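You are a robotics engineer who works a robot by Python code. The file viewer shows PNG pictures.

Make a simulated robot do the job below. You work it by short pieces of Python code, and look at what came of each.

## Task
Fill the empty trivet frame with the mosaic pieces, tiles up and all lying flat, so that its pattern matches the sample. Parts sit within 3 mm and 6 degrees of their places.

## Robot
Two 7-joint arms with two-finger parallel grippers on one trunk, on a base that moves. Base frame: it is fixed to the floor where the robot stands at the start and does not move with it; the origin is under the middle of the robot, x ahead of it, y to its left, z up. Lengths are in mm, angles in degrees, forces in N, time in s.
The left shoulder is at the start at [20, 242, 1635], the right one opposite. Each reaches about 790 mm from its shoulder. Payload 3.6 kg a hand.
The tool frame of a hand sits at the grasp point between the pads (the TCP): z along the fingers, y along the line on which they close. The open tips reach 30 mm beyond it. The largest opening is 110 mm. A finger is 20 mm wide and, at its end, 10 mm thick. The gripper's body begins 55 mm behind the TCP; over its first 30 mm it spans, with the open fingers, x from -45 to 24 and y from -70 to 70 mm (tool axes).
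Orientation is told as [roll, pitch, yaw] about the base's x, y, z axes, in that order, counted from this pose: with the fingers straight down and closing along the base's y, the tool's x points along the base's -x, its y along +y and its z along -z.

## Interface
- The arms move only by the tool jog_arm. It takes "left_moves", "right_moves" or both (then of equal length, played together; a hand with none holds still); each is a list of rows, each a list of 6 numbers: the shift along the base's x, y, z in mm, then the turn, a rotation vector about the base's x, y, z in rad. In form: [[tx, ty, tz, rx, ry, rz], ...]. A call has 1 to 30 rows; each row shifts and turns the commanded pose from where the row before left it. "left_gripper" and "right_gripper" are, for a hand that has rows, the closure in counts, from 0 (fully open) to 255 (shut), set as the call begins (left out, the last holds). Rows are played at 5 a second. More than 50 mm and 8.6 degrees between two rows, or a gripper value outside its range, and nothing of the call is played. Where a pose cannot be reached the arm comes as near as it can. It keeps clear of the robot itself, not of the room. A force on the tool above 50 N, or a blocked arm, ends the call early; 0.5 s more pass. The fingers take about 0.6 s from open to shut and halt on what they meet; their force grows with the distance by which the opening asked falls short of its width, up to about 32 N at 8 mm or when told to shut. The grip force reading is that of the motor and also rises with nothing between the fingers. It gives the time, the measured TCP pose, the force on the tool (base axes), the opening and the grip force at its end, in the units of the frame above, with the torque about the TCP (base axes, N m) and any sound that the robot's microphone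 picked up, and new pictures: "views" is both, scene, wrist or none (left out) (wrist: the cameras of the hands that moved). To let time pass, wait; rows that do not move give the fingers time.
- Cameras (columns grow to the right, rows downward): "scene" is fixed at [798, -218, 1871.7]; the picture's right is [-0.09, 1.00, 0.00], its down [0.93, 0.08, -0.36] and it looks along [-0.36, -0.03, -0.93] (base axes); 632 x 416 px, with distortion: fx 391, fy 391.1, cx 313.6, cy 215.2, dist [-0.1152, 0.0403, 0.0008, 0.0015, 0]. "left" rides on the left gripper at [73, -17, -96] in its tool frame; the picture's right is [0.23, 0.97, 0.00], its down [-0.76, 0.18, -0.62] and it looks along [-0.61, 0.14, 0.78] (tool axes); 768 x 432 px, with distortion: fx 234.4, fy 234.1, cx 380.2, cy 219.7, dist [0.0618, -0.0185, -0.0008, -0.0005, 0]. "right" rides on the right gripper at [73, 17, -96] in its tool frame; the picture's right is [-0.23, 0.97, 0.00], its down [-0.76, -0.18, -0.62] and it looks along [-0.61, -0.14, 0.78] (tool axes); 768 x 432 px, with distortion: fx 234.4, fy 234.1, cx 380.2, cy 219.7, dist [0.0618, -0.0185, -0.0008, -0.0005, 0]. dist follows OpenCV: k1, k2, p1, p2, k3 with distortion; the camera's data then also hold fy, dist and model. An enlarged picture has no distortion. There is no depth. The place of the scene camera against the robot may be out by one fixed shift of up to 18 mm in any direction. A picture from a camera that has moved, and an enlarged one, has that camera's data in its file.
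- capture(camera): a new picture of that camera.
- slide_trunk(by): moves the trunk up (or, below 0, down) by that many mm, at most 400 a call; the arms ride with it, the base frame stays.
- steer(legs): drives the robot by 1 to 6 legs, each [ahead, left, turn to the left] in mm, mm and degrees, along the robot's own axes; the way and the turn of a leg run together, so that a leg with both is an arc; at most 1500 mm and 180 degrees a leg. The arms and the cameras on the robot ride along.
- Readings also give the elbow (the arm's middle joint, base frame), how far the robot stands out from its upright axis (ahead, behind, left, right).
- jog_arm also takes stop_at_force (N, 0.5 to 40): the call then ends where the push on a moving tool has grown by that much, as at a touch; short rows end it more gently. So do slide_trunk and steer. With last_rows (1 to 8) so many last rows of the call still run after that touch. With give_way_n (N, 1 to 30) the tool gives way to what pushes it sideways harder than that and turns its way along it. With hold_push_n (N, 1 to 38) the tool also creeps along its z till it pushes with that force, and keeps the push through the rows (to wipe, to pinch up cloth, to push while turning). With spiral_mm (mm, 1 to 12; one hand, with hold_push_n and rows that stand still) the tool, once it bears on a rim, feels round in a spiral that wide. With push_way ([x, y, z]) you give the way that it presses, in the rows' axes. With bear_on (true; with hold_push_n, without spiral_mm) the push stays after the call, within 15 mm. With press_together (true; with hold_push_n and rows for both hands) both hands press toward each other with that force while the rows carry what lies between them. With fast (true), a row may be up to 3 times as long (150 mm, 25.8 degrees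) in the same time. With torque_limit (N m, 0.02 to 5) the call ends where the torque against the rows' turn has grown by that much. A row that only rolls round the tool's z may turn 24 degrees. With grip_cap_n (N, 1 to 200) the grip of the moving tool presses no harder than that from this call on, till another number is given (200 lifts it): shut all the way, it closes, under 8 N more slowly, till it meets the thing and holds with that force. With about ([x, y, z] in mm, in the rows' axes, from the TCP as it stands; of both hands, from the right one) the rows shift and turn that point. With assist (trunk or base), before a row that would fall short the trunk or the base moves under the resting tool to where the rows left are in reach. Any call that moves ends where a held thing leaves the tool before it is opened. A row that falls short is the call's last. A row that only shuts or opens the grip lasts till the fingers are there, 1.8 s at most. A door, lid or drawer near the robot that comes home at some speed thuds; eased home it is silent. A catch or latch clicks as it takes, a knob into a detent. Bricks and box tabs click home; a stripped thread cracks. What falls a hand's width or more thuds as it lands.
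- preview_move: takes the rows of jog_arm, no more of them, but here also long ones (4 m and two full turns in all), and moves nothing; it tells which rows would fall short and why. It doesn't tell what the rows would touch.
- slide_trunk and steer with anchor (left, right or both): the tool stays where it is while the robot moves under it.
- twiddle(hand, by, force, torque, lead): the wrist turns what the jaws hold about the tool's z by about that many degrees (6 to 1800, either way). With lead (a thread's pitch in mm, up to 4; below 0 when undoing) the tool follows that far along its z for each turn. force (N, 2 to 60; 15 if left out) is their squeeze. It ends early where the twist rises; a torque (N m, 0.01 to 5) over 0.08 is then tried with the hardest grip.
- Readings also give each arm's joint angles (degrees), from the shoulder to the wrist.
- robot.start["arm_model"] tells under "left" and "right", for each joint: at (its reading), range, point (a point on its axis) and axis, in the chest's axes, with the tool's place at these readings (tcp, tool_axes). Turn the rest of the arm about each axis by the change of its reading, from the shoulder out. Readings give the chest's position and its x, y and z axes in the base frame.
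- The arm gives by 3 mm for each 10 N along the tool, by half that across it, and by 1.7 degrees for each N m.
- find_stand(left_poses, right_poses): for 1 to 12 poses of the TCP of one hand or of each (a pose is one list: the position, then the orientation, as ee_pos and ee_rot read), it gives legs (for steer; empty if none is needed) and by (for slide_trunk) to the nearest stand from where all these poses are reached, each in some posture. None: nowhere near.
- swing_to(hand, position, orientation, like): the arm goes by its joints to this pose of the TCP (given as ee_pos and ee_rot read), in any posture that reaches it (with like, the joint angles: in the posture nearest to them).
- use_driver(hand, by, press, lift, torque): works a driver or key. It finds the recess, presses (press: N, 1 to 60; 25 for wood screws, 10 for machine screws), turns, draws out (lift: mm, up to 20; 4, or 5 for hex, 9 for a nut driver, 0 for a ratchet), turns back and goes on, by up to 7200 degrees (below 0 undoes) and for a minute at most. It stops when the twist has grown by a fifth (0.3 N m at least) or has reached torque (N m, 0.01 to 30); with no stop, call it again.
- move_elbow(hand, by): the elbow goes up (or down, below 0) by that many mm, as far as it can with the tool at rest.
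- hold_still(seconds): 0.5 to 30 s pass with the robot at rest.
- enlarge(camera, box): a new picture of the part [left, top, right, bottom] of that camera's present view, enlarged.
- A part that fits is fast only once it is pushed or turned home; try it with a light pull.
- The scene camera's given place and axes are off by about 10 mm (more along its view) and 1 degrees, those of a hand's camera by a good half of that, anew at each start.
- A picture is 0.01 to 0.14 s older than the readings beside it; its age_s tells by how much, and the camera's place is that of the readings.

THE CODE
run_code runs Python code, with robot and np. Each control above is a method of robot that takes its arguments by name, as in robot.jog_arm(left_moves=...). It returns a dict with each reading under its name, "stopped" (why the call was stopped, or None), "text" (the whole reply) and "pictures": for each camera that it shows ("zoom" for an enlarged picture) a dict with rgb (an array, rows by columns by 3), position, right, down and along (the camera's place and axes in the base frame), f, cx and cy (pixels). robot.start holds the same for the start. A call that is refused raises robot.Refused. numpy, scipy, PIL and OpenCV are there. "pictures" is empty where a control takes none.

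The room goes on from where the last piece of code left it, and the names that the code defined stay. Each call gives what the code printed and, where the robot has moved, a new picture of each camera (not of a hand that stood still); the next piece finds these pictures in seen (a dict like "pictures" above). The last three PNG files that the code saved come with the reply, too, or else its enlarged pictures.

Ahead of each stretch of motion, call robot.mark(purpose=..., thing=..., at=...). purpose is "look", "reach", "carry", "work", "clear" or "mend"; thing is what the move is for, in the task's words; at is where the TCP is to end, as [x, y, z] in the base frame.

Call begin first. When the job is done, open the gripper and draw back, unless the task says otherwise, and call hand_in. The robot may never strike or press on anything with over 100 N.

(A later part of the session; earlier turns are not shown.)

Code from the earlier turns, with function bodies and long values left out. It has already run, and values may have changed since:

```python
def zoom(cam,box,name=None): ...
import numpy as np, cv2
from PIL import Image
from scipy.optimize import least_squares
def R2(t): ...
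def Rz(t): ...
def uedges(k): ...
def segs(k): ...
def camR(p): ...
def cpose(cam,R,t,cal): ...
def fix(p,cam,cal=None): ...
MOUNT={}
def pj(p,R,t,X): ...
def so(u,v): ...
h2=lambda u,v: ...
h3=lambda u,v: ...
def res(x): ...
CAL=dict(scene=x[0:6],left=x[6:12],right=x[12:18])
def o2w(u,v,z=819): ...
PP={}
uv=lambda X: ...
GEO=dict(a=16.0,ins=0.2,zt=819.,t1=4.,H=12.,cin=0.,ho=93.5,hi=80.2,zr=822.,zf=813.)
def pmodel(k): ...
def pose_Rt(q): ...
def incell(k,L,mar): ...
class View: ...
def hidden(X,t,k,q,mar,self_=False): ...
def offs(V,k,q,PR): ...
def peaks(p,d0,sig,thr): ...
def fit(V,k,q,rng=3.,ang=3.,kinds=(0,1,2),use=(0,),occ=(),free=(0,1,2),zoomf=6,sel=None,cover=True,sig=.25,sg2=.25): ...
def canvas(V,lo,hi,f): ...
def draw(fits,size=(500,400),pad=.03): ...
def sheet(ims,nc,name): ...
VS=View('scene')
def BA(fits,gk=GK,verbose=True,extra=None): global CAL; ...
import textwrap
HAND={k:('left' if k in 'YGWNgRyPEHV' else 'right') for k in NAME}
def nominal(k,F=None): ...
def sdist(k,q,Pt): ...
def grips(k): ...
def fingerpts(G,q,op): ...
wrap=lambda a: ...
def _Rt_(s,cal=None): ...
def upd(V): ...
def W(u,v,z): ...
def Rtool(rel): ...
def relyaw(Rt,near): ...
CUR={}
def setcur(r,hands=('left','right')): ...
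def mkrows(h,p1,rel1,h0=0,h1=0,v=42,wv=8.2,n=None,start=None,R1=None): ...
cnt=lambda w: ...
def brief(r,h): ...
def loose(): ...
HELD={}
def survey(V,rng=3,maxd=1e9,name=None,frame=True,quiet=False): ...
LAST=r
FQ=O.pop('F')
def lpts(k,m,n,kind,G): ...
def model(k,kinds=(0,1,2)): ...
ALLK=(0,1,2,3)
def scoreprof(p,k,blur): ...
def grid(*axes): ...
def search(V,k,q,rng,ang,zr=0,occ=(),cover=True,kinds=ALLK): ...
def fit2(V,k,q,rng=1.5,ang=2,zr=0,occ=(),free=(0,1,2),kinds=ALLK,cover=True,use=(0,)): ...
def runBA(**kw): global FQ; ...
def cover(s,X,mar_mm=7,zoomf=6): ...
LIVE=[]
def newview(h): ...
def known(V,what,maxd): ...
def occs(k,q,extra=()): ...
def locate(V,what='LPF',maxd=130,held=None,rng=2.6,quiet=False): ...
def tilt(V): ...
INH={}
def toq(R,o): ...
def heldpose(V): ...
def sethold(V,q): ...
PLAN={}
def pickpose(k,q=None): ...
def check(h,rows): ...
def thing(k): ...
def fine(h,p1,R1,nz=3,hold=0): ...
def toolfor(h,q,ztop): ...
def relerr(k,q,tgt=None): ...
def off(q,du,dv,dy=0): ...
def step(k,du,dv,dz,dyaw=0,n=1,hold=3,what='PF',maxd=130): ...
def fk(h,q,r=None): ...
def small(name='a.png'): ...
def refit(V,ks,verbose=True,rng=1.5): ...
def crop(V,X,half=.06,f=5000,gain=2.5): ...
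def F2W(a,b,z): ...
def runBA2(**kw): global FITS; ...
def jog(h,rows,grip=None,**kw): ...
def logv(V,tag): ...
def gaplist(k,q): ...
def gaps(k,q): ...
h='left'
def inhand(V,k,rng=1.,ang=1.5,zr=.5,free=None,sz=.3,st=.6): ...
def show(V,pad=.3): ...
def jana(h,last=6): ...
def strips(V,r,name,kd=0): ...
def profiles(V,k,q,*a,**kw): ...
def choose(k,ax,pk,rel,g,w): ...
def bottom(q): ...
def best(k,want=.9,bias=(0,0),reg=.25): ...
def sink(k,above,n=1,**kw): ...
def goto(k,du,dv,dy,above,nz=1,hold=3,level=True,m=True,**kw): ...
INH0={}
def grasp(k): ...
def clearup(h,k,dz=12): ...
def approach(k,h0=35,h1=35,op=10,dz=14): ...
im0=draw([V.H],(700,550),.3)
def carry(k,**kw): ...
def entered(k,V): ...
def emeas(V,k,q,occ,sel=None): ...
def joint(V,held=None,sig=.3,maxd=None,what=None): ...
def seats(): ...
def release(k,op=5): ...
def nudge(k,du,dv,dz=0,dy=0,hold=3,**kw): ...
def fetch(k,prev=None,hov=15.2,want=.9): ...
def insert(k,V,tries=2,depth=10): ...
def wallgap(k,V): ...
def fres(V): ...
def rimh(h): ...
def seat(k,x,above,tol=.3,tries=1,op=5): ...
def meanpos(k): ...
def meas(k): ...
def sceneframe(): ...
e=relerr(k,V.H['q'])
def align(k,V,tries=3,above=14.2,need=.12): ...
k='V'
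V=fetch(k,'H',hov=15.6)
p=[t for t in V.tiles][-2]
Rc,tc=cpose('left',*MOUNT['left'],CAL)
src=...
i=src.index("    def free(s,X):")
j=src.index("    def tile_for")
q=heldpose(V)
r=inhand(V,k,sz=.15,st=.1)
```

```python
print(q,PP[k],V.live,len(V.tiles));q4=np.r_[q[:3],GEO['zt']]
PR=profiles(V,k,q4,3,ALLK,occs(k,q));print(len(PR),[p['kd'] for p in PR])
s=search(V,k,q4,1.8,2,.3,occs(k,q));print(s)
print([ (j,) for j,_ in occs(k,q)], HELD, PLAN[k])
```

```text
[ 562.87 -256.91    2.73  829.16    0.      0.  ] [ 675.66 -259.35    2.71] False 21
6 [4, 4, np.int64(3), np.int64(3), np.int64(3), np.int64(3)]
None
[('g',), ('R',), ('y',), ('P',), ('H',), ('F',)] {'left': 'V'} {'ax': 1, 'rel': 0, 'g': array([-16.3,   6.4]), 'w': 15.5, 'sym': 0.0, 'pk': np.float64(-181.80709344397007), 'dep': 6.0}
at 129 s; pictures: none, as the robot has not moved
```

```python
V=LIVE[-1];p=V.tiles[-2]
for u,v in[(370,185),(400,65),(331,190),(312,260),(293,345)]:
    d=Rc@np.array([(u-p['cx'])/p['f'],(v-p['cy'])/p['f'],1]);print(tc+d*(8-tc[0])/d[0],tc+d*(-8-tc[0])/d[0])
q=heldpose(V);r=fit2(V,k,np.r_[q[:3],GEO['zt']],rng=1.8,ang=2,zr=.3,free=(0,1,2),occ=occs(k,q));sethold(V,r['q']);r=inhand(V,k,sz=.15,st=.1);INH0[h]=INH[h];print(r['q'][3]-GEO['zt'],np.degrees(r['q'][2]-q[2]))
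im0=draw([r],(700,550),.1)
if r['rms']<.15:
    x,m=best(k);carry(k,hov=15.6,du=x[0],dv=x[1]);V=meas(k)
sheet([im0,draw([V.H],(700,550),.2)],2,'a.png')
```

```text
[  8.   -19.04   4.97] [ -8.   -19.08  30.66]
[  8.   -18.4   27.63] [ -8.   -18.27  58.99]
[  8.   -22.12   2.97] [ -8.   -22.93  28.16]
[  8.   -22.32  -7.45] [ -8.   -23.18  15.13]
[  8.   -22.25 -18.21] [ -8.   -23.09   1.68]
 held V slip [-0.03 -0.01 -0.02] 0.00 tilt [-0. -0.] in tool [-15.76  -6.33  25.03] n 20 rms 0.067 sd [0.07 0.06] 0.10
0.13313358372931816 0.2516538263515211
left t 134.6 stop None pos [590.2, -224.0, 866.3] rot [0.0, 0.4, -23.4] F [-0.5, -0.7, 0.4] w 14.7 gf 9.4 q [  54.   12.  -79.   85.   85. -106.  102.]
 loc [-0.03  0.03  0.06] [-1.37  0.15 -0.21] sd [0.07 0.07 0.04] Y:3/0.04 g:7/0.01 R:4/0.01 y:19/0.01 P:16/0.01 H:12/0.01 F:32/0.08 | moved R[ 0.05 -0.07  0.1 ]
 held V slip [ 0.03 -0.03  0.01] -0.04 tilt [0.08 0.04] in tool [-15.8   -6.34  25.03] n 6 rms 0.003 sd [0.1  0.08] 0.17
  track place V [-0.56 -1.56 -0.11] [ 0.18  0.04 -0.39]
 => off nominal [-0.28 -0.74 -0.45] above seat 15.27 gaps -u 0.17(H) +u 0.62(F) -v -0.09(H)
at 135 s; pictures: scene, left, a.png
```

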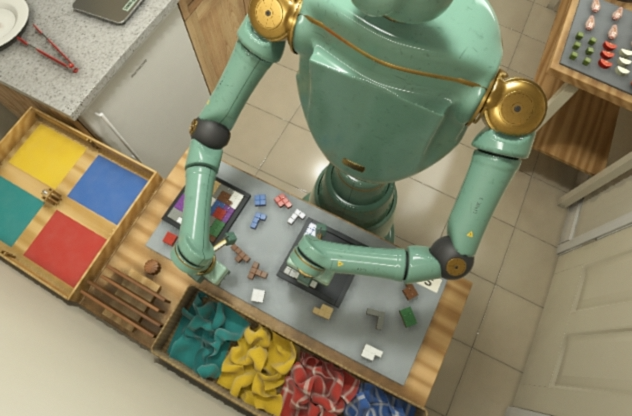

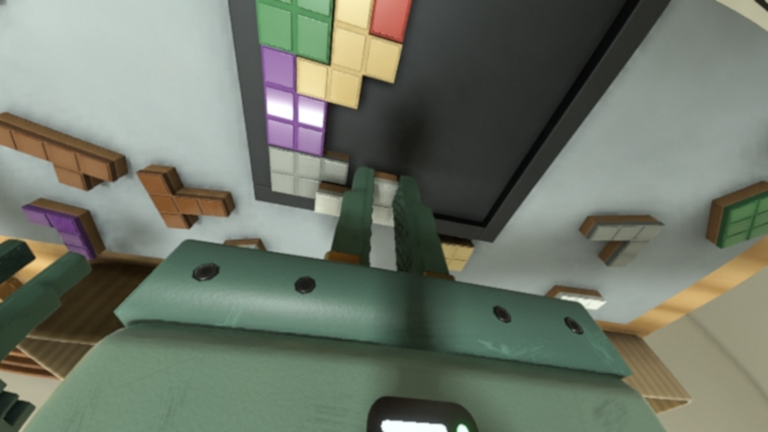

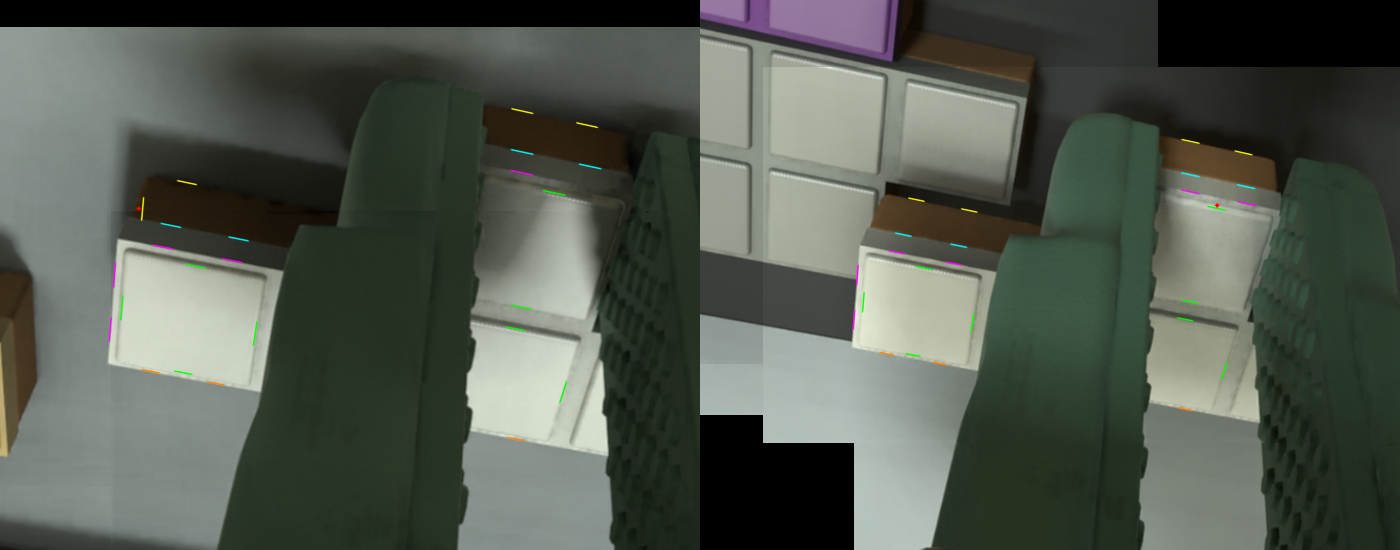

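```python
def place(k,V,x,above,tol=.35,op=5):
    h=HAND[k];V,ok=insert(k,V,3)
    if not ok:return V,False
    for i in range(3):
        if wallgap(k,V)>.1:break
        xb,m=best(k);e=relerr(k,V.H['q']);d=xb[:2]-e[:2];d*=max(1,.5/np.linalg.norm(d))*.9;V=nudge(k,*d,10-(V.H['q'][3]-GEO['zp']))
    else:show(V);return V,False
    if wallgap(k,V)<.3:
        V=sink(k,7)
        if not(entered(k,V) and V.H['q'][3]-GEO['zp']<8):show(V);return V,False
    return seat(k,np.array(x,float),above() if callable(above) else above,tol=tol,op=op)
V,ok=place(k,V,(0.05,0,0),.3)
```

```text
target [-0.18  0.15  0.19] min gap 0.56
left t 136.1 stop None pos [590.7, -222.9, 865.6] rot [0.0, 0.5, -22.7] F [1.1, -0.1, -1.1] w 14.7 gf 8.8 q [  54.   12.  -79.   85.   84. -106.  103.]
 loc [-0.02  0.04  0.07] [-1.4   0.14  1.07] sd [0.06 0.07 0.04] Y:3/0.07 g:7/0.01 R:4/0.00 y:19/0.01 P:16/0.02 H:12/0.01 F:32/0.08 | moved 
 held V slip [0.04 0.01 0.01] -0.07 tilt [0.1  0.05] in tool [-15.79  -6.31  25.02] n 6 rms 0.005 sd [0.1  0.08] 0.17
  track place V [-0.24 -1.28 -0.71] [ 0.19  0.1  -0.16]
 => off nominal [0.16 0.4  0.39] above seat 13.57 gaps -u 0.94(H) +u 0.19(F) -v 1.09(H)
 ALIGNED gap 0.79
left t 137.0 stop None pos [591.6, -223.5, 862.2] rot [0.0, 0.5, -22.7] F [-0.5, -0.1, 0.6] w 14.7 gf 8.9 q [  53.   12.  -79.   84.   84. -105.  102.]
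 loc [-0.03  0.01  0.09] [-0.34  0.51  0.32] sd [0.07 0.08 0.04] Y:3/0.05 g:7/0.00 R:4/0.01 y:19/0.01 P:16/0.01 H:12/0.01 F:35/0.05 | moved 
 held V slip [ 0.02 -0.03  0.01] -0.01 tilt [0.16 0.12] in tool [-15.79  -6.35  25.03] n 6 rms 0.003 sd [0.1  0.08] 0.17
  track place V [-0.09 -0.67 -0.55] [ 0.21  0.16 -0.19]
 => off nominal [0.28 0.98 0.41] above seat 10.13 gaps -u 1.08(H) +u 0.07(F) -v 1.72(H)
 entered True 0.04 0.04
left t 137.9 stop None pos [589.7, -223.8, 863.0] rot [0.0, 0.5, -22.7] F [-0.1, -0.4, -0.8] w 14.7 gf 9.4 q [  53.   12.  -79.   84.   84. -106.  103.]
 loc [-0.02  0.02  0.09] [-0.63 -0.6   0.33] sd [0.07 0.08 0.04] Y:3/0.05 g:7/0.01 R:4/0.00 y:19/0.01 P:16/0.01 H:12/0.01 F:35/0.04 | moved 
 held V slip [ 0.01 -0.04  0.01] 0.02 tilt [0.2  0.08] in tool [-15.79  -6.37  25.02] n 6 rms 0.002 sd [0.1  0.08] 0.17
  track place V [-0.22 -0.43  0.14] [ 0.22  0.12 -0.17]
 => off nominal [-0.25  0.4   0.46] above seat 10.70 gaps -u 0.59(H) +u 0.57(F) -v 1.18(H)
left t 138.8 stop None pos [591.7, -223.9, 851.9] rot [0.1, 0.4, -23.2] F [0.2, -0.8, 0.8] w 15.2 gf 3.8 q [  52.   12.  -79.   83.   82. -104.  100.]
 loc [-0.02  0.02  0.1 ] [-1.02  0.14  0.63] sd [0.07 0.07 0.03] Y:3/0.05 g:7/0.01 R:4/0.00 y:19/0.01 P:16/0.01 H:14/0.01 F:35/0.04 | moved 
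 held V slip [ 0.   -0.05  0.05] 0.08 tilt [ 0.12 -0.02] in tool [-15.78  -6.38  24.99] n 6 rms 0.002 sd [0.1  0.08] 0.17
  track place V [ 0.26 -0.78 -0.48] [ 0.21  0.15 -0.2 ]
 => off nominal [0.56 0.06 0.  ] above seat 0.09 gaps -u 1.29(H) +u 0.01(F) -v 0.87(H)
left t 139.7 stop None pos [591.7, -223.8, 851.9] rot [0.1, 0.4, -23.2] F [-0.2, -0.1, 1.1] w 15.2 gf 4.5 q [  52.   12.  -79.   83.   82. -104.  100.]
 loc [-0.02  0.02  0.1 ] [-1.04  0.21  0.64] sd [0.07 0.07 0.03] Y:3/0.05 g:7/0.00 R:4/0.00 y:19/0.01 P:16/0.01 H:14/0.01 F:35/0.04 | moved 
 held V slip [-0.   -0.06  0.05] 0.09 tilt [ 0.1  -0.01] in tool [-15.79  -6.39  24.99] n 6 rms 0.001 sd [0.1  0.08] 0.17
  track place V [ 0.35 -0.71 -0.51] [ 0.21  0.14 -0.19]
 => off nominal [0.52 0.11 0.02] above seat 0.11 gaps -u 1.26(H) +u 0.03(F) -v 0.93(H)
at 140 s; pictures: scene, left, a.png
```

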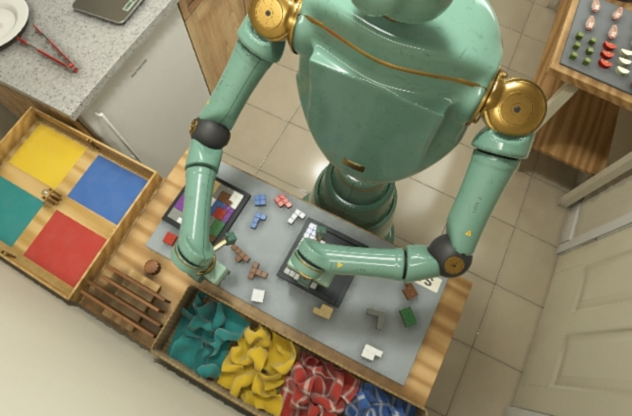

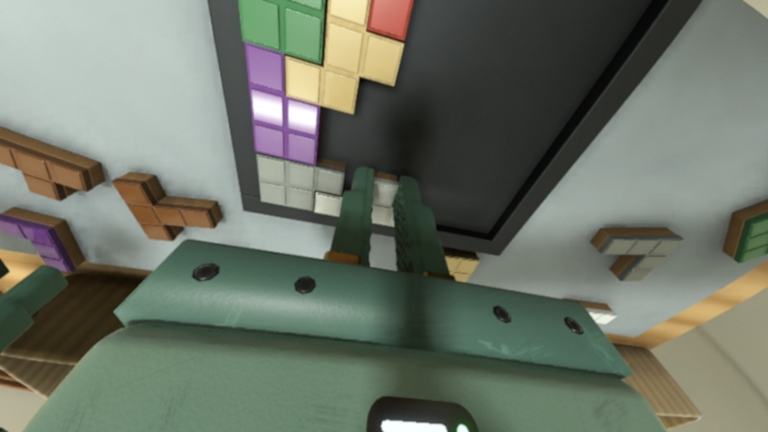

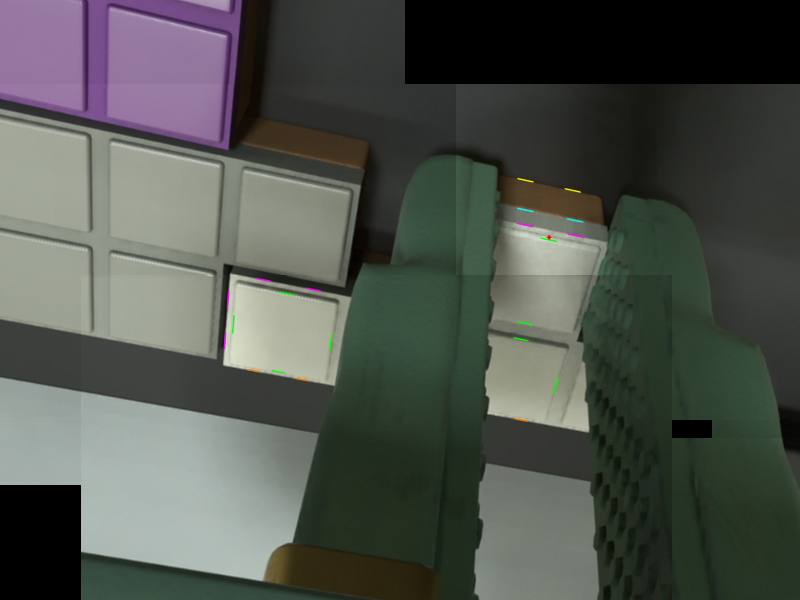

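```python
V=release(k)
BOX=dict(Y=(-.8,.3,-1,.3),G=(-.8,.3,-1.1,.3),N=(-.3,.35,-1.2,.3),W=(-.8,.35,-1,1),p=(-1.2,.3,-.25,.8),b=(-1.2,.3,-.2,.5))
def seat(k,x,above,tol=.3,tries=1,op=5):
    h=HAND[k];B=BOX.get(k,(x[0]-tol,x[0]+tol,x[1]-tol,x[1]+tol))
    for i in range(tries+1):
        q=off(nominal(k),*x);cur=toq(CUR[h]['R']@INH[h][0],np.zeros(3));d=wrap(np.degrees(q[2]-cur[2]));Rt=Rz(np.radians(round(d*2)/2 if abs(d)>.33 else 0))@CUR[h]['R']
        p=np.r_[q[:2],GEO['zp']+above]-Rt@INH[h][1];a=.7 if i else .2;CUR[h]['p']=a*CUR[h]['p']+(1-a)*meanpos(k)
        jog(h,fine(h,p,Rt,1,3),grip_cap_n=4);V=meas(k);e=relerr(k,V.H['q'])
        if np.linalg.norm(LAST[h+'_ft_force'])>2.8 or V.H['q'][3]-GEO['zp']>above+1.2:break
        if B[0]<e[0]<B[1] and B[2]<e[1]<B[3]:return release(k,op),True
    show(V);return V,False
choose('Y',0,-177,-90,(3.2,11.3),47.5)
k='Y';V=fetch(k,'V',hov=15.4)
```

```text
left t 140.8 stop None pos [591.6, -223.5, 852.4] rot [0.1, 0.5, -23.2] F [0.4, 0.8, 0.3] w 21.3 gf 0.0 q [  53.   12.  -79.   83.   82. -104.  100.]
 loc [ 0.02 -0.02  0.04] [-0.96 -0.22  0.3 ] sd [0.07 0.07 0.04] Y:2/0.01 g:7/0.01 R:4/0.00 y:19/0.01 P:16/0.02 H:12/0.01 F:35/0.05 | moved 
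  track open [ 0.12 -0.51 -0.05] [ 0.19  0.21 -0.19]
 placed V [ 0.56  0.25 -0.12] n 9 rms 0.011 | free fit dz 0.05 rms 0.009 gaps -u 1.22(H) +u -0.06(F) -v 1.10(H)
 SEATS B[-0.19 -0.4  -0.25] g[-0.39 -0.5  -0.22] R[-0.03 -0.13  0.15] y[ 0.01  0.09 -0.47] P[-0.86 -0.26 -0.88] H[-0.24 -0.26 -0.22] V[ 0.56  0.25 -0.12]
Y pick clear 26.3 F own 4.7 place clear 2.9 R rim
left t 141.6 stop None pos [590.3, -222.1, 863.8] rot [0.1, 0.4, -23.2] F [-0.1, 0.4, 0.2] w 21.3 gf 0.0 q [  54.   12.  -79.   85.   84. -106.  102.]
left t 146.8 stop None pos [687.4, -192.5, 862.0] rot [-0.1, -0.3, 160.1] F [0.4, 0.2, -0.4] w 57.5 gf 0.1 q [ 58.  16. -76.  72.  86. -99. -93.]
 loc [-0.01  0.   -0.03] [ 0.14 -1.97 -0.11] sd [0.07 0.08 0.05] Y:14/0.02 W:12/0.01 V:4/0.03 F:12/0.24 tcp [ 687.84 -192.47  862.66] tilt [0.24 0.33]
  track hover [-0.96 -1.69  0.55] [-0.18  0.24 -0.24]
 err [-1.49 -1.52  1.11] -0.05
left t 147.7 stop None pos [689.6, -190.0, 849.9] rot [0.1, 0.2, 160.1] F [0.0, 0.3, 0.3] w 57.5 gf 0.1 q [ 56.  15. -76.  70.  84. -96. -96.]
left t 149.1 stop None pos [689.6, -190.0, 849.5] rot [0.2, 0.1, 160.1] F [0.2, -0.3, 0.5] w 47.0 gf 9.8 q [ 56.  15. -76.  69.  84. -96. -96.]
 loc [0.05 0.02 0.06] [ 0.94 -0.94  0.73] sd [0.05 0.08 0.03] G:12/0.03 W:9/0.03 w:8/0.02 H:4/0.18 V:1/0.08 F:12/0.31 tcp [ 690.33 -190.23  847.46] tilt [-0.16 -0.04]
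  track grip [-0.31 -0.63  0.46] [-0.31  0.14 -0.2 ]
 gripped Y dz 0.17 [-12.5   -3.17  25.72] 7 0.014
left t 153.2 stop None pos [490.8, -174.1, 867.6] rot [0.1, 0.1, -113.2] F [-0.1, 0.4, -0.5] w 47.0 gf 9.4 q [  49.   18.  -88.  108.   82. -111.   33.]
 loc [-0.01  0.04  0.08] [ 0.2   0.15 -0.52] sd [0.08 0.07 0.07] B:8/0.01 g:8/0.02 R:6/0.02 y:3/0.04 P:1/0.00 V:12/0.01 F:36/0.02 | moved 
 held Y slip [-0.01 -0.03 -0.01] -0.06 tilt [0.2  0.18] in tool [-12.54  -3.16  25.72] n 8 rms 0.003 sd [0.04 0.08] 0.14
  track place Y [-0.89 -0.8  -0.47] [-0.16 -0.17 -0.28]
 => off nominal [-0.46  0.18 -0.14] above seat 14.79 gaps -u 0.00(F) +u 0.99(R) -v 0.84(R)
at 153 s; pictures: scene, left, a.png
```

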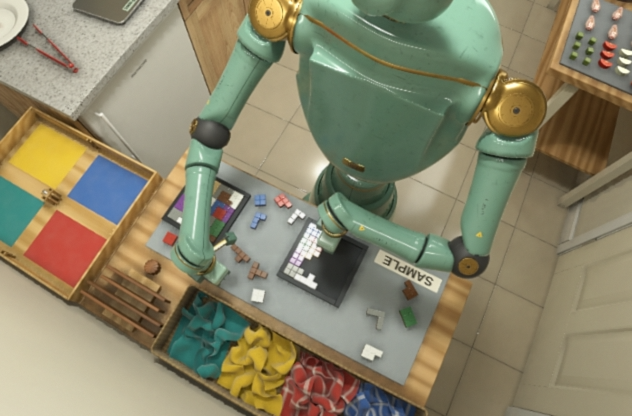

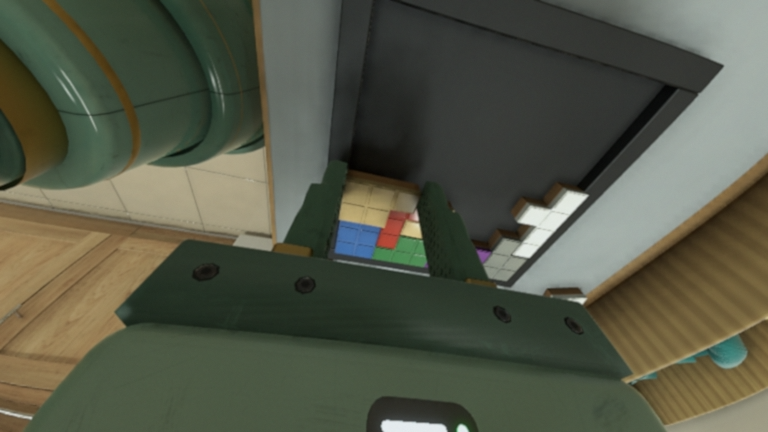

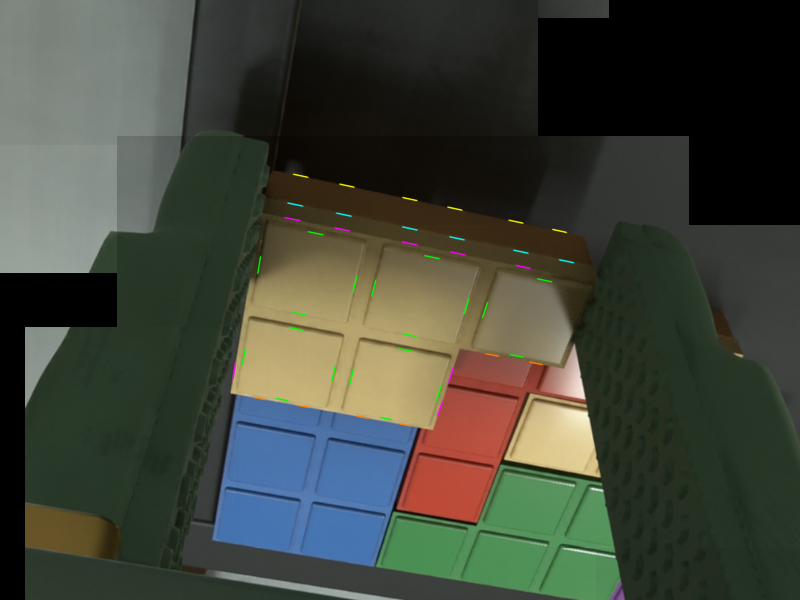

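```python
def sink(k,above,corr=True,**kw):
    h=HAND[k];pos=CUR[h]['p']+CUR[h]['R']@INH[h][1];d=np.zeros(3)
    if corr:
        x,m=best(k);d[:2]=off(nominal(k),*x)[:2]-(pos+.6*(meanpos(k)-CUR[h]['p']))[:2]
    d[2]=above-(pos[2]-GEO['zp'])
    jog(h,[np.r_[d,0,0,0].tolist()]+[[0.]*6]*3,**kw);return meas(k)
V,ok=place(k,V,(-.15,-.25,0),lambda:rimh(h))
```

```text
target [ 0.03  0.21 -0.21] min gap 0.45
 ALIGNED gap 0.60
left t 154.1 stop None pos [491.4, -174.7, 863.5] rot [0.1, 0.1, -113.2] F [0.3, -0.7, -0.5] w 47.0 gf 9.0 q [  49.   18.  -88.  107.   81. -110.   32.]
 loc [0.01 0.05 0.  ] [ 0.12  1.26 -1.42] sd [0.08 0.08 0.07] B:8/0.01 g:8/0.03 R:6/0.02 y:3/0.01 P:1/0.02 V:12/0.02 F:32/0.04 | moved g[-0.71 -0.33 -0.3 ]
 held Y slip [0.01 0.04 0.12] -0.06 tilt [0.15 0.07] in tool [-12.46  -3.18  25.6 ] n 8 rms 0.006 sd [0.04 0.08] 0.14
  track place Y [-0.62 -0.94 -0.24] [-0.17 -0.28 -0.26]
 => off nominal [ 0.3   0.15 -0.11] above seat 10.35 gaps -u 0.80(F) +u 0.19(R) -v 0.82(R)
 entered True 0.12 0.16
left t 155.0 stop None pos [491.9, -177.1, 853.5] rot [0.1, 0.0, -113.2] F [0.0, -0.4, -1.0] w 46.9 gf 3.9 q [  48.   18.  -88.  106.   80. -109.   31.]
 loc [ 0.   -0.02  0.1 ] [-0.3   0.34  0.8 ] sd [0.07 0.07 0.06] B:12/0.01 g:7/0.02 R:12/0.03 y:3/0.03 P:1/0.02 V:12/0.01 F:32/0.01 | moved 
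 held Y slip [-0.01  0.04  0.08] -0.08 tilt [0.18 0.19] in tool [-12.47  -3.2   25.63] n 8 rms 0.008 sd [0.04 0.08] 0.14
  track place Y [-0.43 -0.7  -0.39] [-0.22 -0.15 -0.33]
 => off nominal [ 0.02 -0.08 -0.21] above seat 1.09 gaps -u 0.46(F) +u 0.59(R) -v 0.65(R)
left t 155.9 stop None pos [491.6, -177.5, 853.7] rot [0.0, 0.1, -113.2] F [-0.3, 0.4, 0.3] w 53.2 gf 0.1 q [  48.   18.  -88.  105.   80. -109.   31.]
 loc [ 0.01 -0.01  0.11] [-0.38  0.28  0.89] sd [0.07 0.07 0.06] B:14/0.01 g:7/0.01 R:12/0.01 y:3/0.00 P:1/0.04 V:12/0.01 F:31/0.01 | moved 
  track open [-0.58 -1.18 -0.14] [-0.2  -0.09 -0.3 ]
 placed Y [-0.46 -0.11 -0.04] n 14 rms 0.016 | free fit dz -0.05 rms 0.015 gaps -u 0.09(F) +u 1.01(R) -v 0.60(R)
 SEATS B[-0.24 -0.37 -0.21] g[-0.73 -0.42 -0.33] R[-0.04 -0.16 -0.11] y[-0.11  0.09 -0.47] P[-0.83 -0.24 -0.88] H[-0.24 -0.26 -0.22] V[ 0.48  0.28 -0.1 ] Y[-0.46 -0.11 -0.04]
at 156 s; pictures: scene, left, a.png
```

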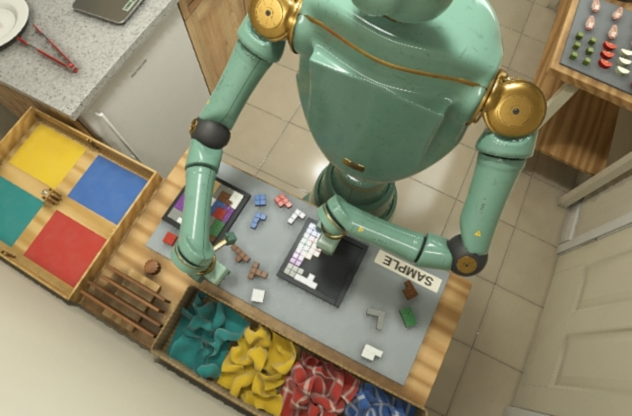

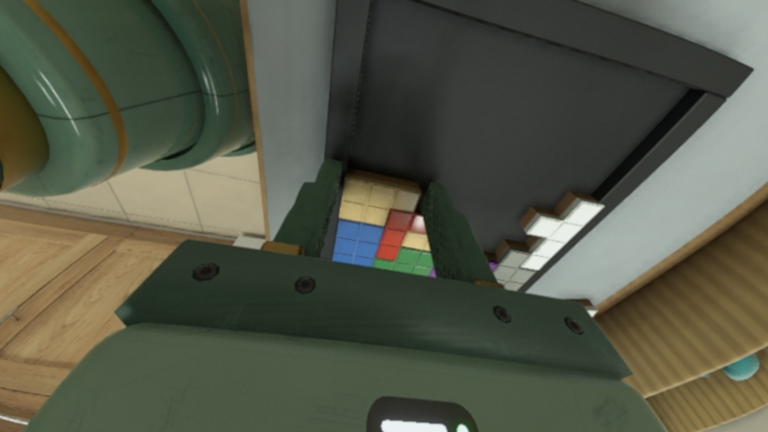

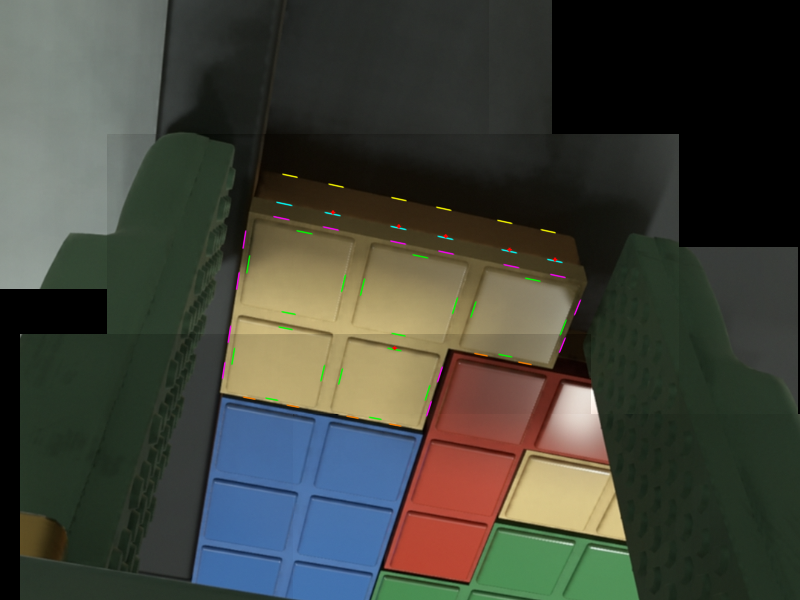

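```python
k='G';V=fetch(k,'Y',hov=15.4)
```

```text
left t 156.8 stop None pos [490.8, -177.0, 865.3] rot [0.0, 0.0, -113.2] F [0.6, 0.1, 0.5] w 53.2 gf 0.1 q [  49.   18.  -88.  107.   82. -111.   33.]
left t 159.7 stop None pos [697.4, -34.4, 862.1] rot [0.0, 0.3, 171.3] F [0.4, 0.1, -0.9] w 26.4 gf 0.1 q [ 53.  43. -76.  95.  87. -92. -88.]
 loc [ 0.04 -0.    0.09] [ 0.86 -0.54 -0.12] sd [0.06 0.07 0.05] G:10/0.01 N:4/0.03 W:11/0.00 E:10/0.02 F:9/0.53 tcp [696.6  -33.27 862.18] tilt [-0.01 -0.23]
  track hover [-0.92 -1.45  0.18] [-0.14 -0.02 -0.04]
 err [-0.24  1.35  0.64] 0.26
left t 160.6 stop None pos [698.9, -35.2, 847.4] rot [0.1, -0.3, 170.8] F [-0.1, -0.3, -0.6] w 26.4 gf 0.0 q [ 52.  42. -76.  92.  86. -91. -90.]
left t 161.8 stop None pos [699.1, -34.9, 847.6] rot [-0.1, 0.0, 170.9] F [-0.6, -1.1, 1.6] w 14.4 gf 8.3 q [ 52.  42. -76.  92.  85. -91. -90.]
 loc [0.   0.01 0.09] [-0.29 -0.19 -0.5 ] sd [0.06 0.07 0.05] W:11/0.01 E:10/0.04 F:8/0.32 tcp [698.16 -34.61 847.65] tilt [-0.04  0.04]
  track grip [ 0.29 -0.92  0.28] [-0.19  0.   -0.27]
 gripped G dz 0.17 [-12.58   9.71  25.95] 11 0.105
left t 165.7 stop None pos [489.6, -140.0, 867.6] rot [0.1, 0.1, -113.2] F [0.8, -0.8, 0.4] w 14.4 gf 8.4 q [  49.   24.  -89.  114.   81. -110.   34.]
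 loc [0.01 0.02 0.14] [-1.18  0.81 -0.49] sd [0.09 0.08 0.09] B:5/0.01 y:3/0.02 F:28/0.02 | moved 
 held G slip [-0.08  0.01  0.03] -0.14 tilt [ 0.11 -0.17] in tool [-12.6    9.64  25.92] n 10 rms 0.131 sd [0.13 0.14] 0.35
  track place G [-0.06 -2.21 -1.08] [ 0.11 -0.31 -0.24]
 => off nominal [ 0.71 -1.17 -0.11] above seat 14.23 gaps -u 1.25(F) -v -0.49(Y)
at 166 s; pictures: scene, left, a.png
```

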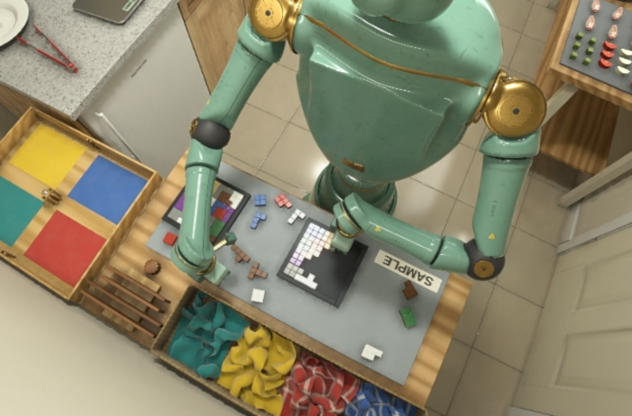

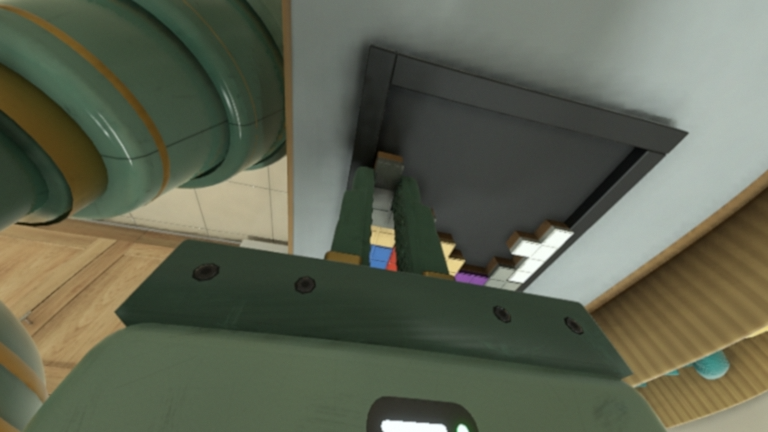

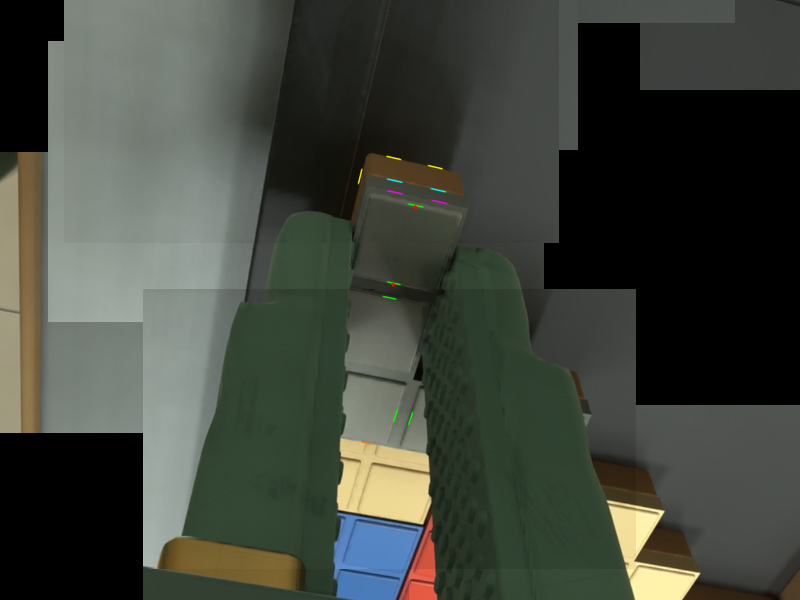

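```python
V=goto(k,.8,.9,0,14.4,level=False)
g=min(a[2] for a in gaplist(k,bottom(V.H['q'])))
if g>.5:
    V=sink(k,6,corr=False)
    if LAST['left_ft_force'][2]<2.5:V,ok=seat(k,np.array([-.15,-.25,0]),rimh(h))
show(V)
```

```text
left t 166.6 stop None pos [490.5, -138.6, 866.6] rot [0.1, 0.1, -113.2] F [-0.3, -0.1, -0.3] w 14.4 gf 8.6 q [  49.   25.  -89.  114.   81. -110.   34.]
 loc [ 0.   -0.01  0.09] [-0.76 -0.74  0.24] sd [0.09 0.07 0.09] B:4/0.03 R:2/0.00 y:3/0.02 F:30/0.03 | moved 
 held G slip [-0.09 -0.05  0.04] -0.24 tilt [ 0.06 -0.07] in tool [-12.66   9.65  25.9 ] n 9 rms 0.122 sd [0.13 0.14] 0.35
  track place G [ 0.15 -1.6  -1.41] [ 0.08 -0.24 -0.24]
 => off nominal [ 1.05  1.15 -0.22] above seat 13.89 gaps -u 1.55(F) -v 1.76(Y)
left t 167.5 stop None pos [491.0, -137.8, 858.4] rot [0.1, 0.1, -113.2] F [-0.9, 0.1, -0.1] w 14.4 gf 8.9 q [  48.   25.  -89.  113.   79. -109.   32.]
 loc [ 0.   -0.01  0.01] [-1.33  0.83  0.08] sd [0.09 0.07 0.09] B:3/0.02 y:3/0.01 F:29/0.01 | moved 
 held G slip [-0.09 -0.04  0.05] -0.35 tilt [ 0.13 -0.07] in tool [-12.65   9.65  25.9 ] n 9 rms 0.125 sd [0.13 0.14] 0.35
  track place G [ 0.08 -1.31 -2.07] [ 0.15 -0.21 -0.23]
 => off nominal [ 0.98  1.48 -0.31] above seat 5.32 gaps -u 1.44(F) -v 2.06(Y)
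left t 168.4 stop None pos [488.1, -138.0, 853.6] rot [0.1, 0.2, -113.2] F [1.3, -0.9, -0.2] w 14.9 gf 4.1 q [  47.   24.  -89.  112.   78. -108.   32.]
 loc [0.01 0.02 0.12] [-0.74  1.47 -1.54] sd [0.09 0.07 0.09] B:2/0.03 y:3/0.03 Y:1/0.03 F:25/0.03 | moved 
 held G slip [-0.08 -0.01  0.04] -0.26 tilt [ 0.03 -0.21] in tool [-12.62   9.65  25.91] n 12 rms 0.145 sd [0.14 0.15] 0.38
  track place G [-0.47 -1.13 -2.33] [ 0.13 -0.37 -0.19]
 => off nominal [-0.56  0.16 -0.19] above seat 0.19 gaps -u -0.02(F) -v 0.78(Y)
left t 169.5 stop None pos [488.3, -139.2, 853.2] rot [0.1, 0.1, -113.2] F [-0.4, 0.2, 0.0] w 21.4 gf 0.0 q [  47.   24.  -89.  112.   78. -108.   32.]
 loc [ 0.01 -0.02  0.1 ] [-0.37  0.84 -0.42] sd [0.09 0.07 0.09] B:4/0.01 y:1/0.04 Y:4/0.02 F:24/0.02 | moved 
  track open [ 0.04 -1.57 -2.09] [ 0.08 -0.23 -0.2 ]
 placed G [-0.48  0.23 -0.07] n 9 rms 0.012 | free fit dz -0.14 rms 0.008 gaps -u 0.05(F) -v 0.93(Y)
 SEATS B[-0.2  -0.4  -0.25] g[-0.73 -0.42 -0.33] R[-0.04 -0.16 -0.11] y[-0.09  0.01 -0.5 ] P[-0.83 -0.24 -0.88] H[-0.24 -0.26 -0.22] V[ 0.48  0.28 -0.1 ] Y[-0.45 -0.15 -0.04] G[-0.48  0.23 -0.07]
at 170 s; pictures: scene, left, a.png
```

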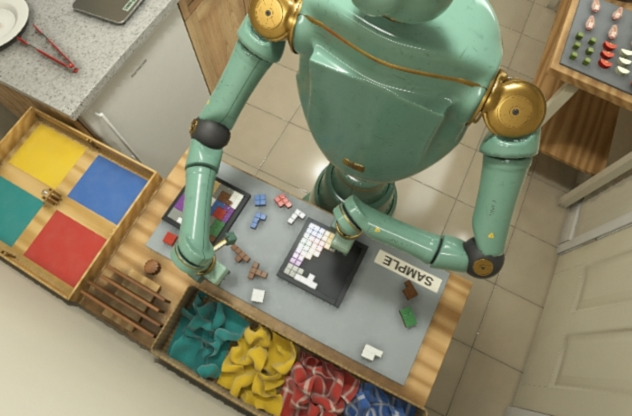

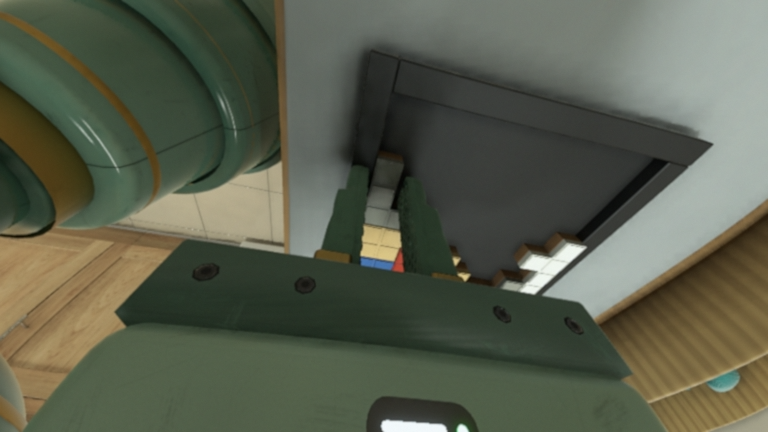

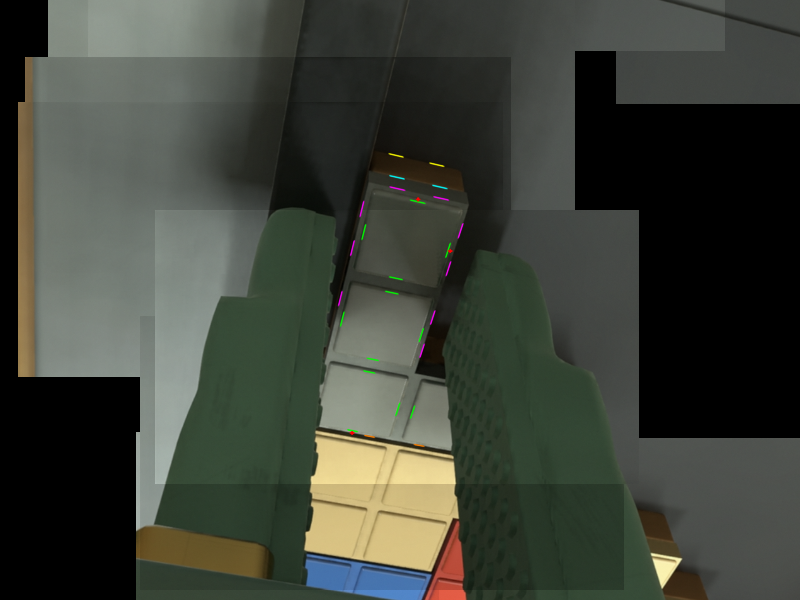

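```python
choose('N',0,55,-90,(6.4,23.0),15.5);PLAN['N']['dep']=6.5
k='N';V=fetch(k,'G',hov=16.4,want=1.6)
```

```text
N pick clear 48.7 E own 1.8 place clear 3.7 G 
left t 170.3 stop None pos [488.6, -138.3, 867.0] rot [0.1, 0.1, -113.2] F [-0.4, 0.8, 0.9] w 21.4 gf 0.0 q [  48.   25.  -89.  114.   80. -110.   34.]
left t 175.1 stop None pos [584.4, 37.6, 857.8] rot [0.0, -0.3, 32.5] F [0.1, -0.6, -0.3] w 25.4 gf 0.0 q [ 36.  58. -72. 121.  75. -92. 145.]
 loc [-0.    0.    0.02] [-0.55 -1.13 -0.62] sd [0.08 0.11 0.12] N:10/0.01 E:6/0.00 tcp [583.4   37.12 858.02] tilt [ 0.22 -0.36]
  track hover [-1.15 -0.86 -1.1 ] [ 0.41  0.   -0.19]
 err [-0.62  0.12 -1.03] 0.03
left t 176.2 stop None pos [585.9, 37.1, 844.8] rot [0.1, 0.1, 32.6] F [0.2, -0.2, 0.1] w 25.4 gf 0.1 q [ 35.  57. -72. 118.  74. -91. 143.]
left t 177.3 stop None pos [586.3, 36.8, 844.7] rot [0.2, 0.2, 32.6] F [0.3, -0.6, 0.0] w 14.9 gf 9.1 q [ 35.  57. -72. 118.  74. -91. 143.]
 loc [ 0. -0.  0.] [0.3  0.25 0.42] sd [0.47 0.28 0.49] E:5/0.01 tcp [585.    37.38 844.5 ] tilt [0.09 0.32]
  track grip [-0.4  -0.13 -1.64] [ 0.36  0.33 -0.16]
 gripped N dz 1.62 [-21.97  -6.56  21.23] 11 0.073
left t 182.8 stop None pos [532.0, -123.8, 864.9] rot [-0.2, 0.3, -113.6] F [-0.7, 0.8, 0.2] w 14.9 gf 9.1 q [  48.   29.  -84.  112.   81. -108.   24.]
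 loc [ 0.01 -0.    0.05] [-0.69  1.37  0.13] sd [0.11 0.07 0.08] R:2/0.03 Y:3/0.01 G:8/0.01 F:42/0.05 | moved 
 held N slip [ 0.06 -0.29 -0.64] -0.20 tilt [0.08 0.65] in tool [-22.22  -6.39  21.86] n 12 rms 0.156 sd [0.05 0.13] 0.12
  track place N [-0.36 -0.22 -0.24] [-0.05 -0.1  -0.28]
 => off nominal [ 0.54  1.63 -0.32] above seat 15.62 gaps -u 1.36(G) -v 1.92(G)
at 183 s; pictures: scene, left, a.png
```

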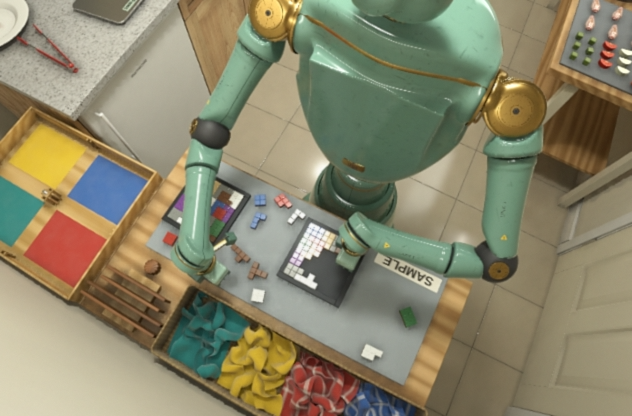

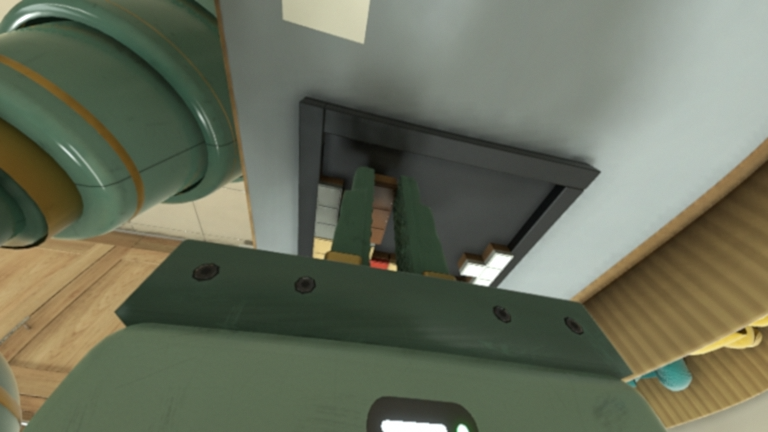

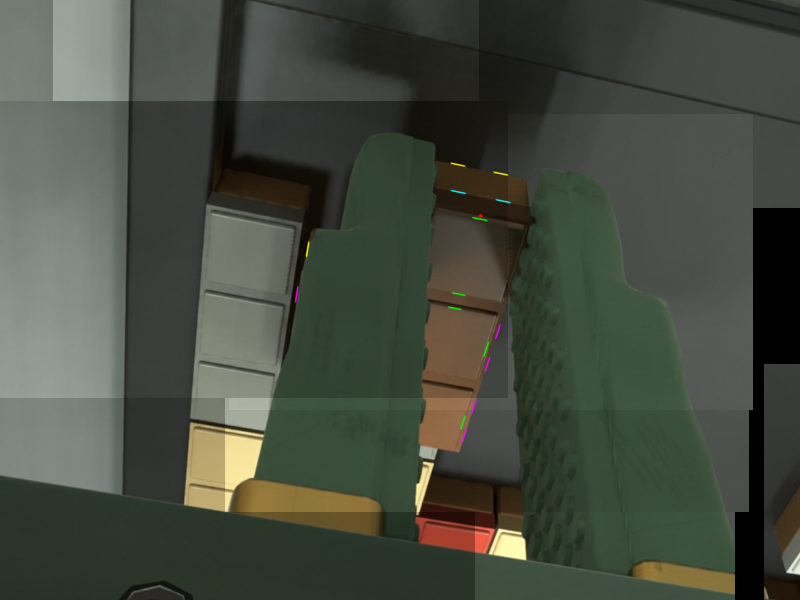

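```python
INH0[h]=(INH0[h][0],np.array([-22.9,-6.4,22.95]));INH[h]=INH0[h];r=inhand(V,k,rng=1.5,zr=.3);print(relerr(k,r['q']),r['q'][3]-GEO['zp'],gaps(k,bottom(r['q'])))
print(np.c_[r['kd'],r['m'],r['n'],r['e']]);Image.fromarray(np.clip(draw([r],(900,1000),.05)*1.6,0,255).astype(np.uint8)).save('a.png')
```

```text
held N slip [0.21 0.11 0.24] 0.01 tilt [0.15 0.28] in tool [-22.71  -6.26  22.71] n 12 rms 0.162 sd [0.04 0.12] 0.11
[ 0.67  1.15 -0.11] 14.759996380015082 -u 1.63(G) -v 1.53(G)
[[ 0.   -1.1   0.41 -1.    0.    0.01]
 [ 0.    0.9  -1.01  1.    0.    0.02]
 [ 0.    0.9  -0.59  1.    0.    0.02]
 [ 0.    0.9  -0.01  1.    0.    0.01]
 [ 0.    0.9   0.41  1.    0.    0.02]
 [ 1.    0.61  1.7   0.    1.   -0.01]
 [ 1.    0.19  1.7   0.    1.   -0.02]
 [ 2.   -1.1   0.41 -1.    0.    0.33]
 [ 2.    0.61  1.7   0.    1.   -0.08]
 [ 2.    0.19  1.7   0.    1.   -0.06]
 [ 3.    0.9  -0.8   1.    0.   -0.04]
 [ 3.    0.9   0.2   1.    0.   -0.02]
 [ 3.    0.4   0.7   0.    1.   -0.12]
 [ 3.    0.4   1.7   0.    1.    0.54]
 [ 3.    0.4   0.7   0.   -1.   -0.02]]
at 183 s; pictures: a.png
```

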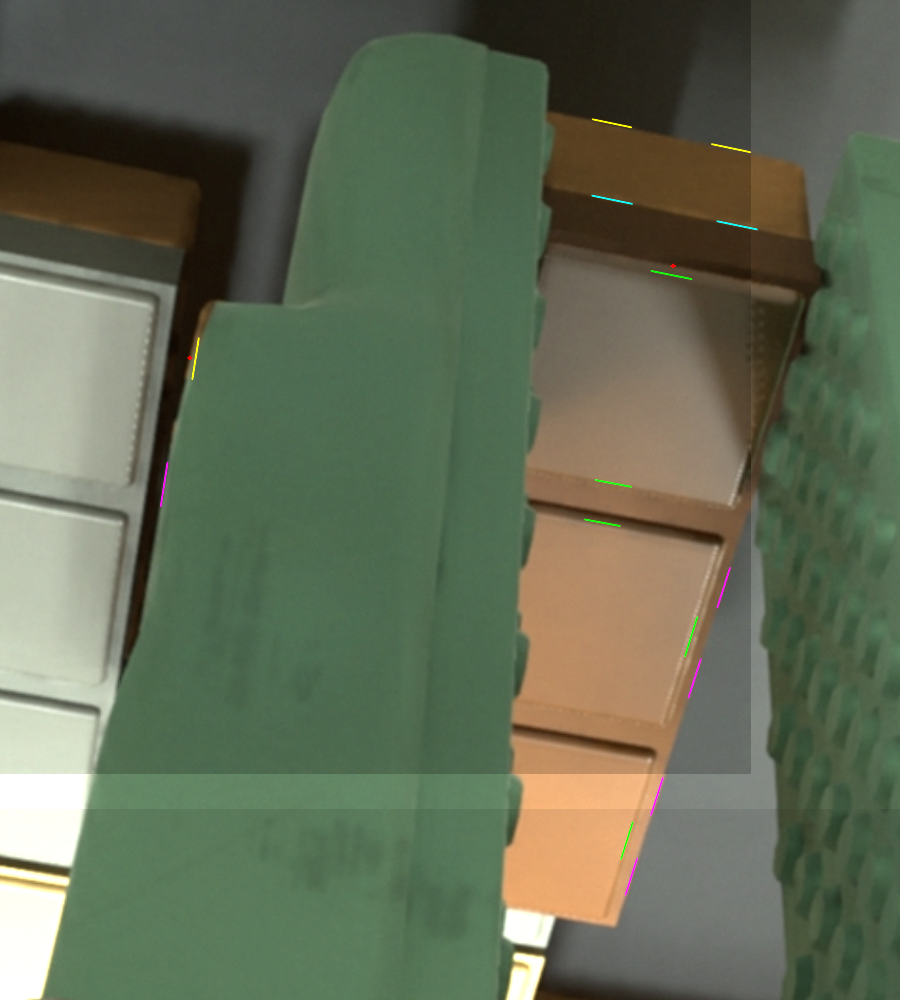

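```python
src=open('lib2.py').read().replace("(10.,10,","(10.,11.7,").replace("(10.,14,9)","(10.,15.3,5)").replace("(10.5,15.5,-55)","(10.5,15.8,-55)");open('lib2.py','w').write(src)
i=src.index("    def free(s,X):");j=src.index("    def tile_for");exec(textwrap.dedent(src[i:j]));View.free=free
V=goto(k,.4,.6,0,6,level=False)
if LAST['left_ft_force'][2]<2.5:V,ok=seat(k,np.array([0,-.1,0]),.3,op=4)
show(V)
```

```text
left t 183.7 stop None pos [532.0, -123.7, 856.0] rot [-0.2, 0.3, -113.6] F [-0.2, -0.8, -0.2] w 14.9 gf 9.1 q [  48.   29.  -85.  110.   80. -106.   23.]
 loc [ 0.   -0.    0.07] [-0.    0.83  0.7 ] sd [0.11 0.07 0.08] Y:2/0.03 G:11/0.01 F:40/0.04 | moved 
 held N slip [ 0.18 -0.13  0.01] -0.13 tilt [0.28 0.34] in tool [-22.95  -6.18  22.94] n 11 rms 0.091 sd [0.04 0.16] 0.12
  track place N [ 0.13 -0.08 -0.65] [-0.03 -0.06 -0.32]
 => off nominal [ 1.02  0.65 -0.29] above seat 5.36 gaps -u 1.90(G) -v 1.09(G)
left t 184.6 stop None pos [529.9, -125.5, 850.4] rot [-0.2, 0.3, -113.5] F [-0.5, -0.1, -0.2] w 15.2 gf 4.1 q [  47.   28.  -85.  109.   79. -106.   22.]
 loc [0.   0.01 0.07] [-0.62  0.62 -0.37] sd [0.11 0.07 0.08] G:10/0.02 F:40/0.05 | moved 
 held N slip [ 0.16 -0.16  0.01] -0.07 tilt [0.36 0.45] in tool [-22.99  -6.19  22.94] n 12 rms 0.075 sd [0.04 0.14] 0.11
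  track place N [-0.4  -0.14 -0.66] [-0.    0.08 -0.23]
 => off nominal [-0.34 -0.06 -0.15] above seat 0.13 gaps -u 0.47(G) -v 0.36(G)
left t 185.5 stop None pos [531.1, -124.7, 849.9] rot [-0.2, 0.3, -113.5] F [1.2, 0.3, -0.4] w 15.2 gf 4.0 q [  47.   28.  -85.  109.   79. -106.   22.]
 loc [0.01 0.02 0.11] [0.27 0.91 0.99] sd [0.11 0.07 0.08] G:11/0.01 F:40/0.05 | moved 
 held N slip [ 0.16 -0.15  0.01] -0.09 tilt [0.27 0.37] in tool [-22.98  -6.19  22.94] n 12 rms 0.077 sd [0.04 0.14] 0.11
  track place N [ 0.56  0.26 -0.36] [-0.04 -0.02 -0.25]
 => off nominal [ 0.94  0.31 -0.18] above seat 0.57 gaps -u 1.80(G) -v 0.65(G)
at 186 s; pictures: scene, left, a.png
```

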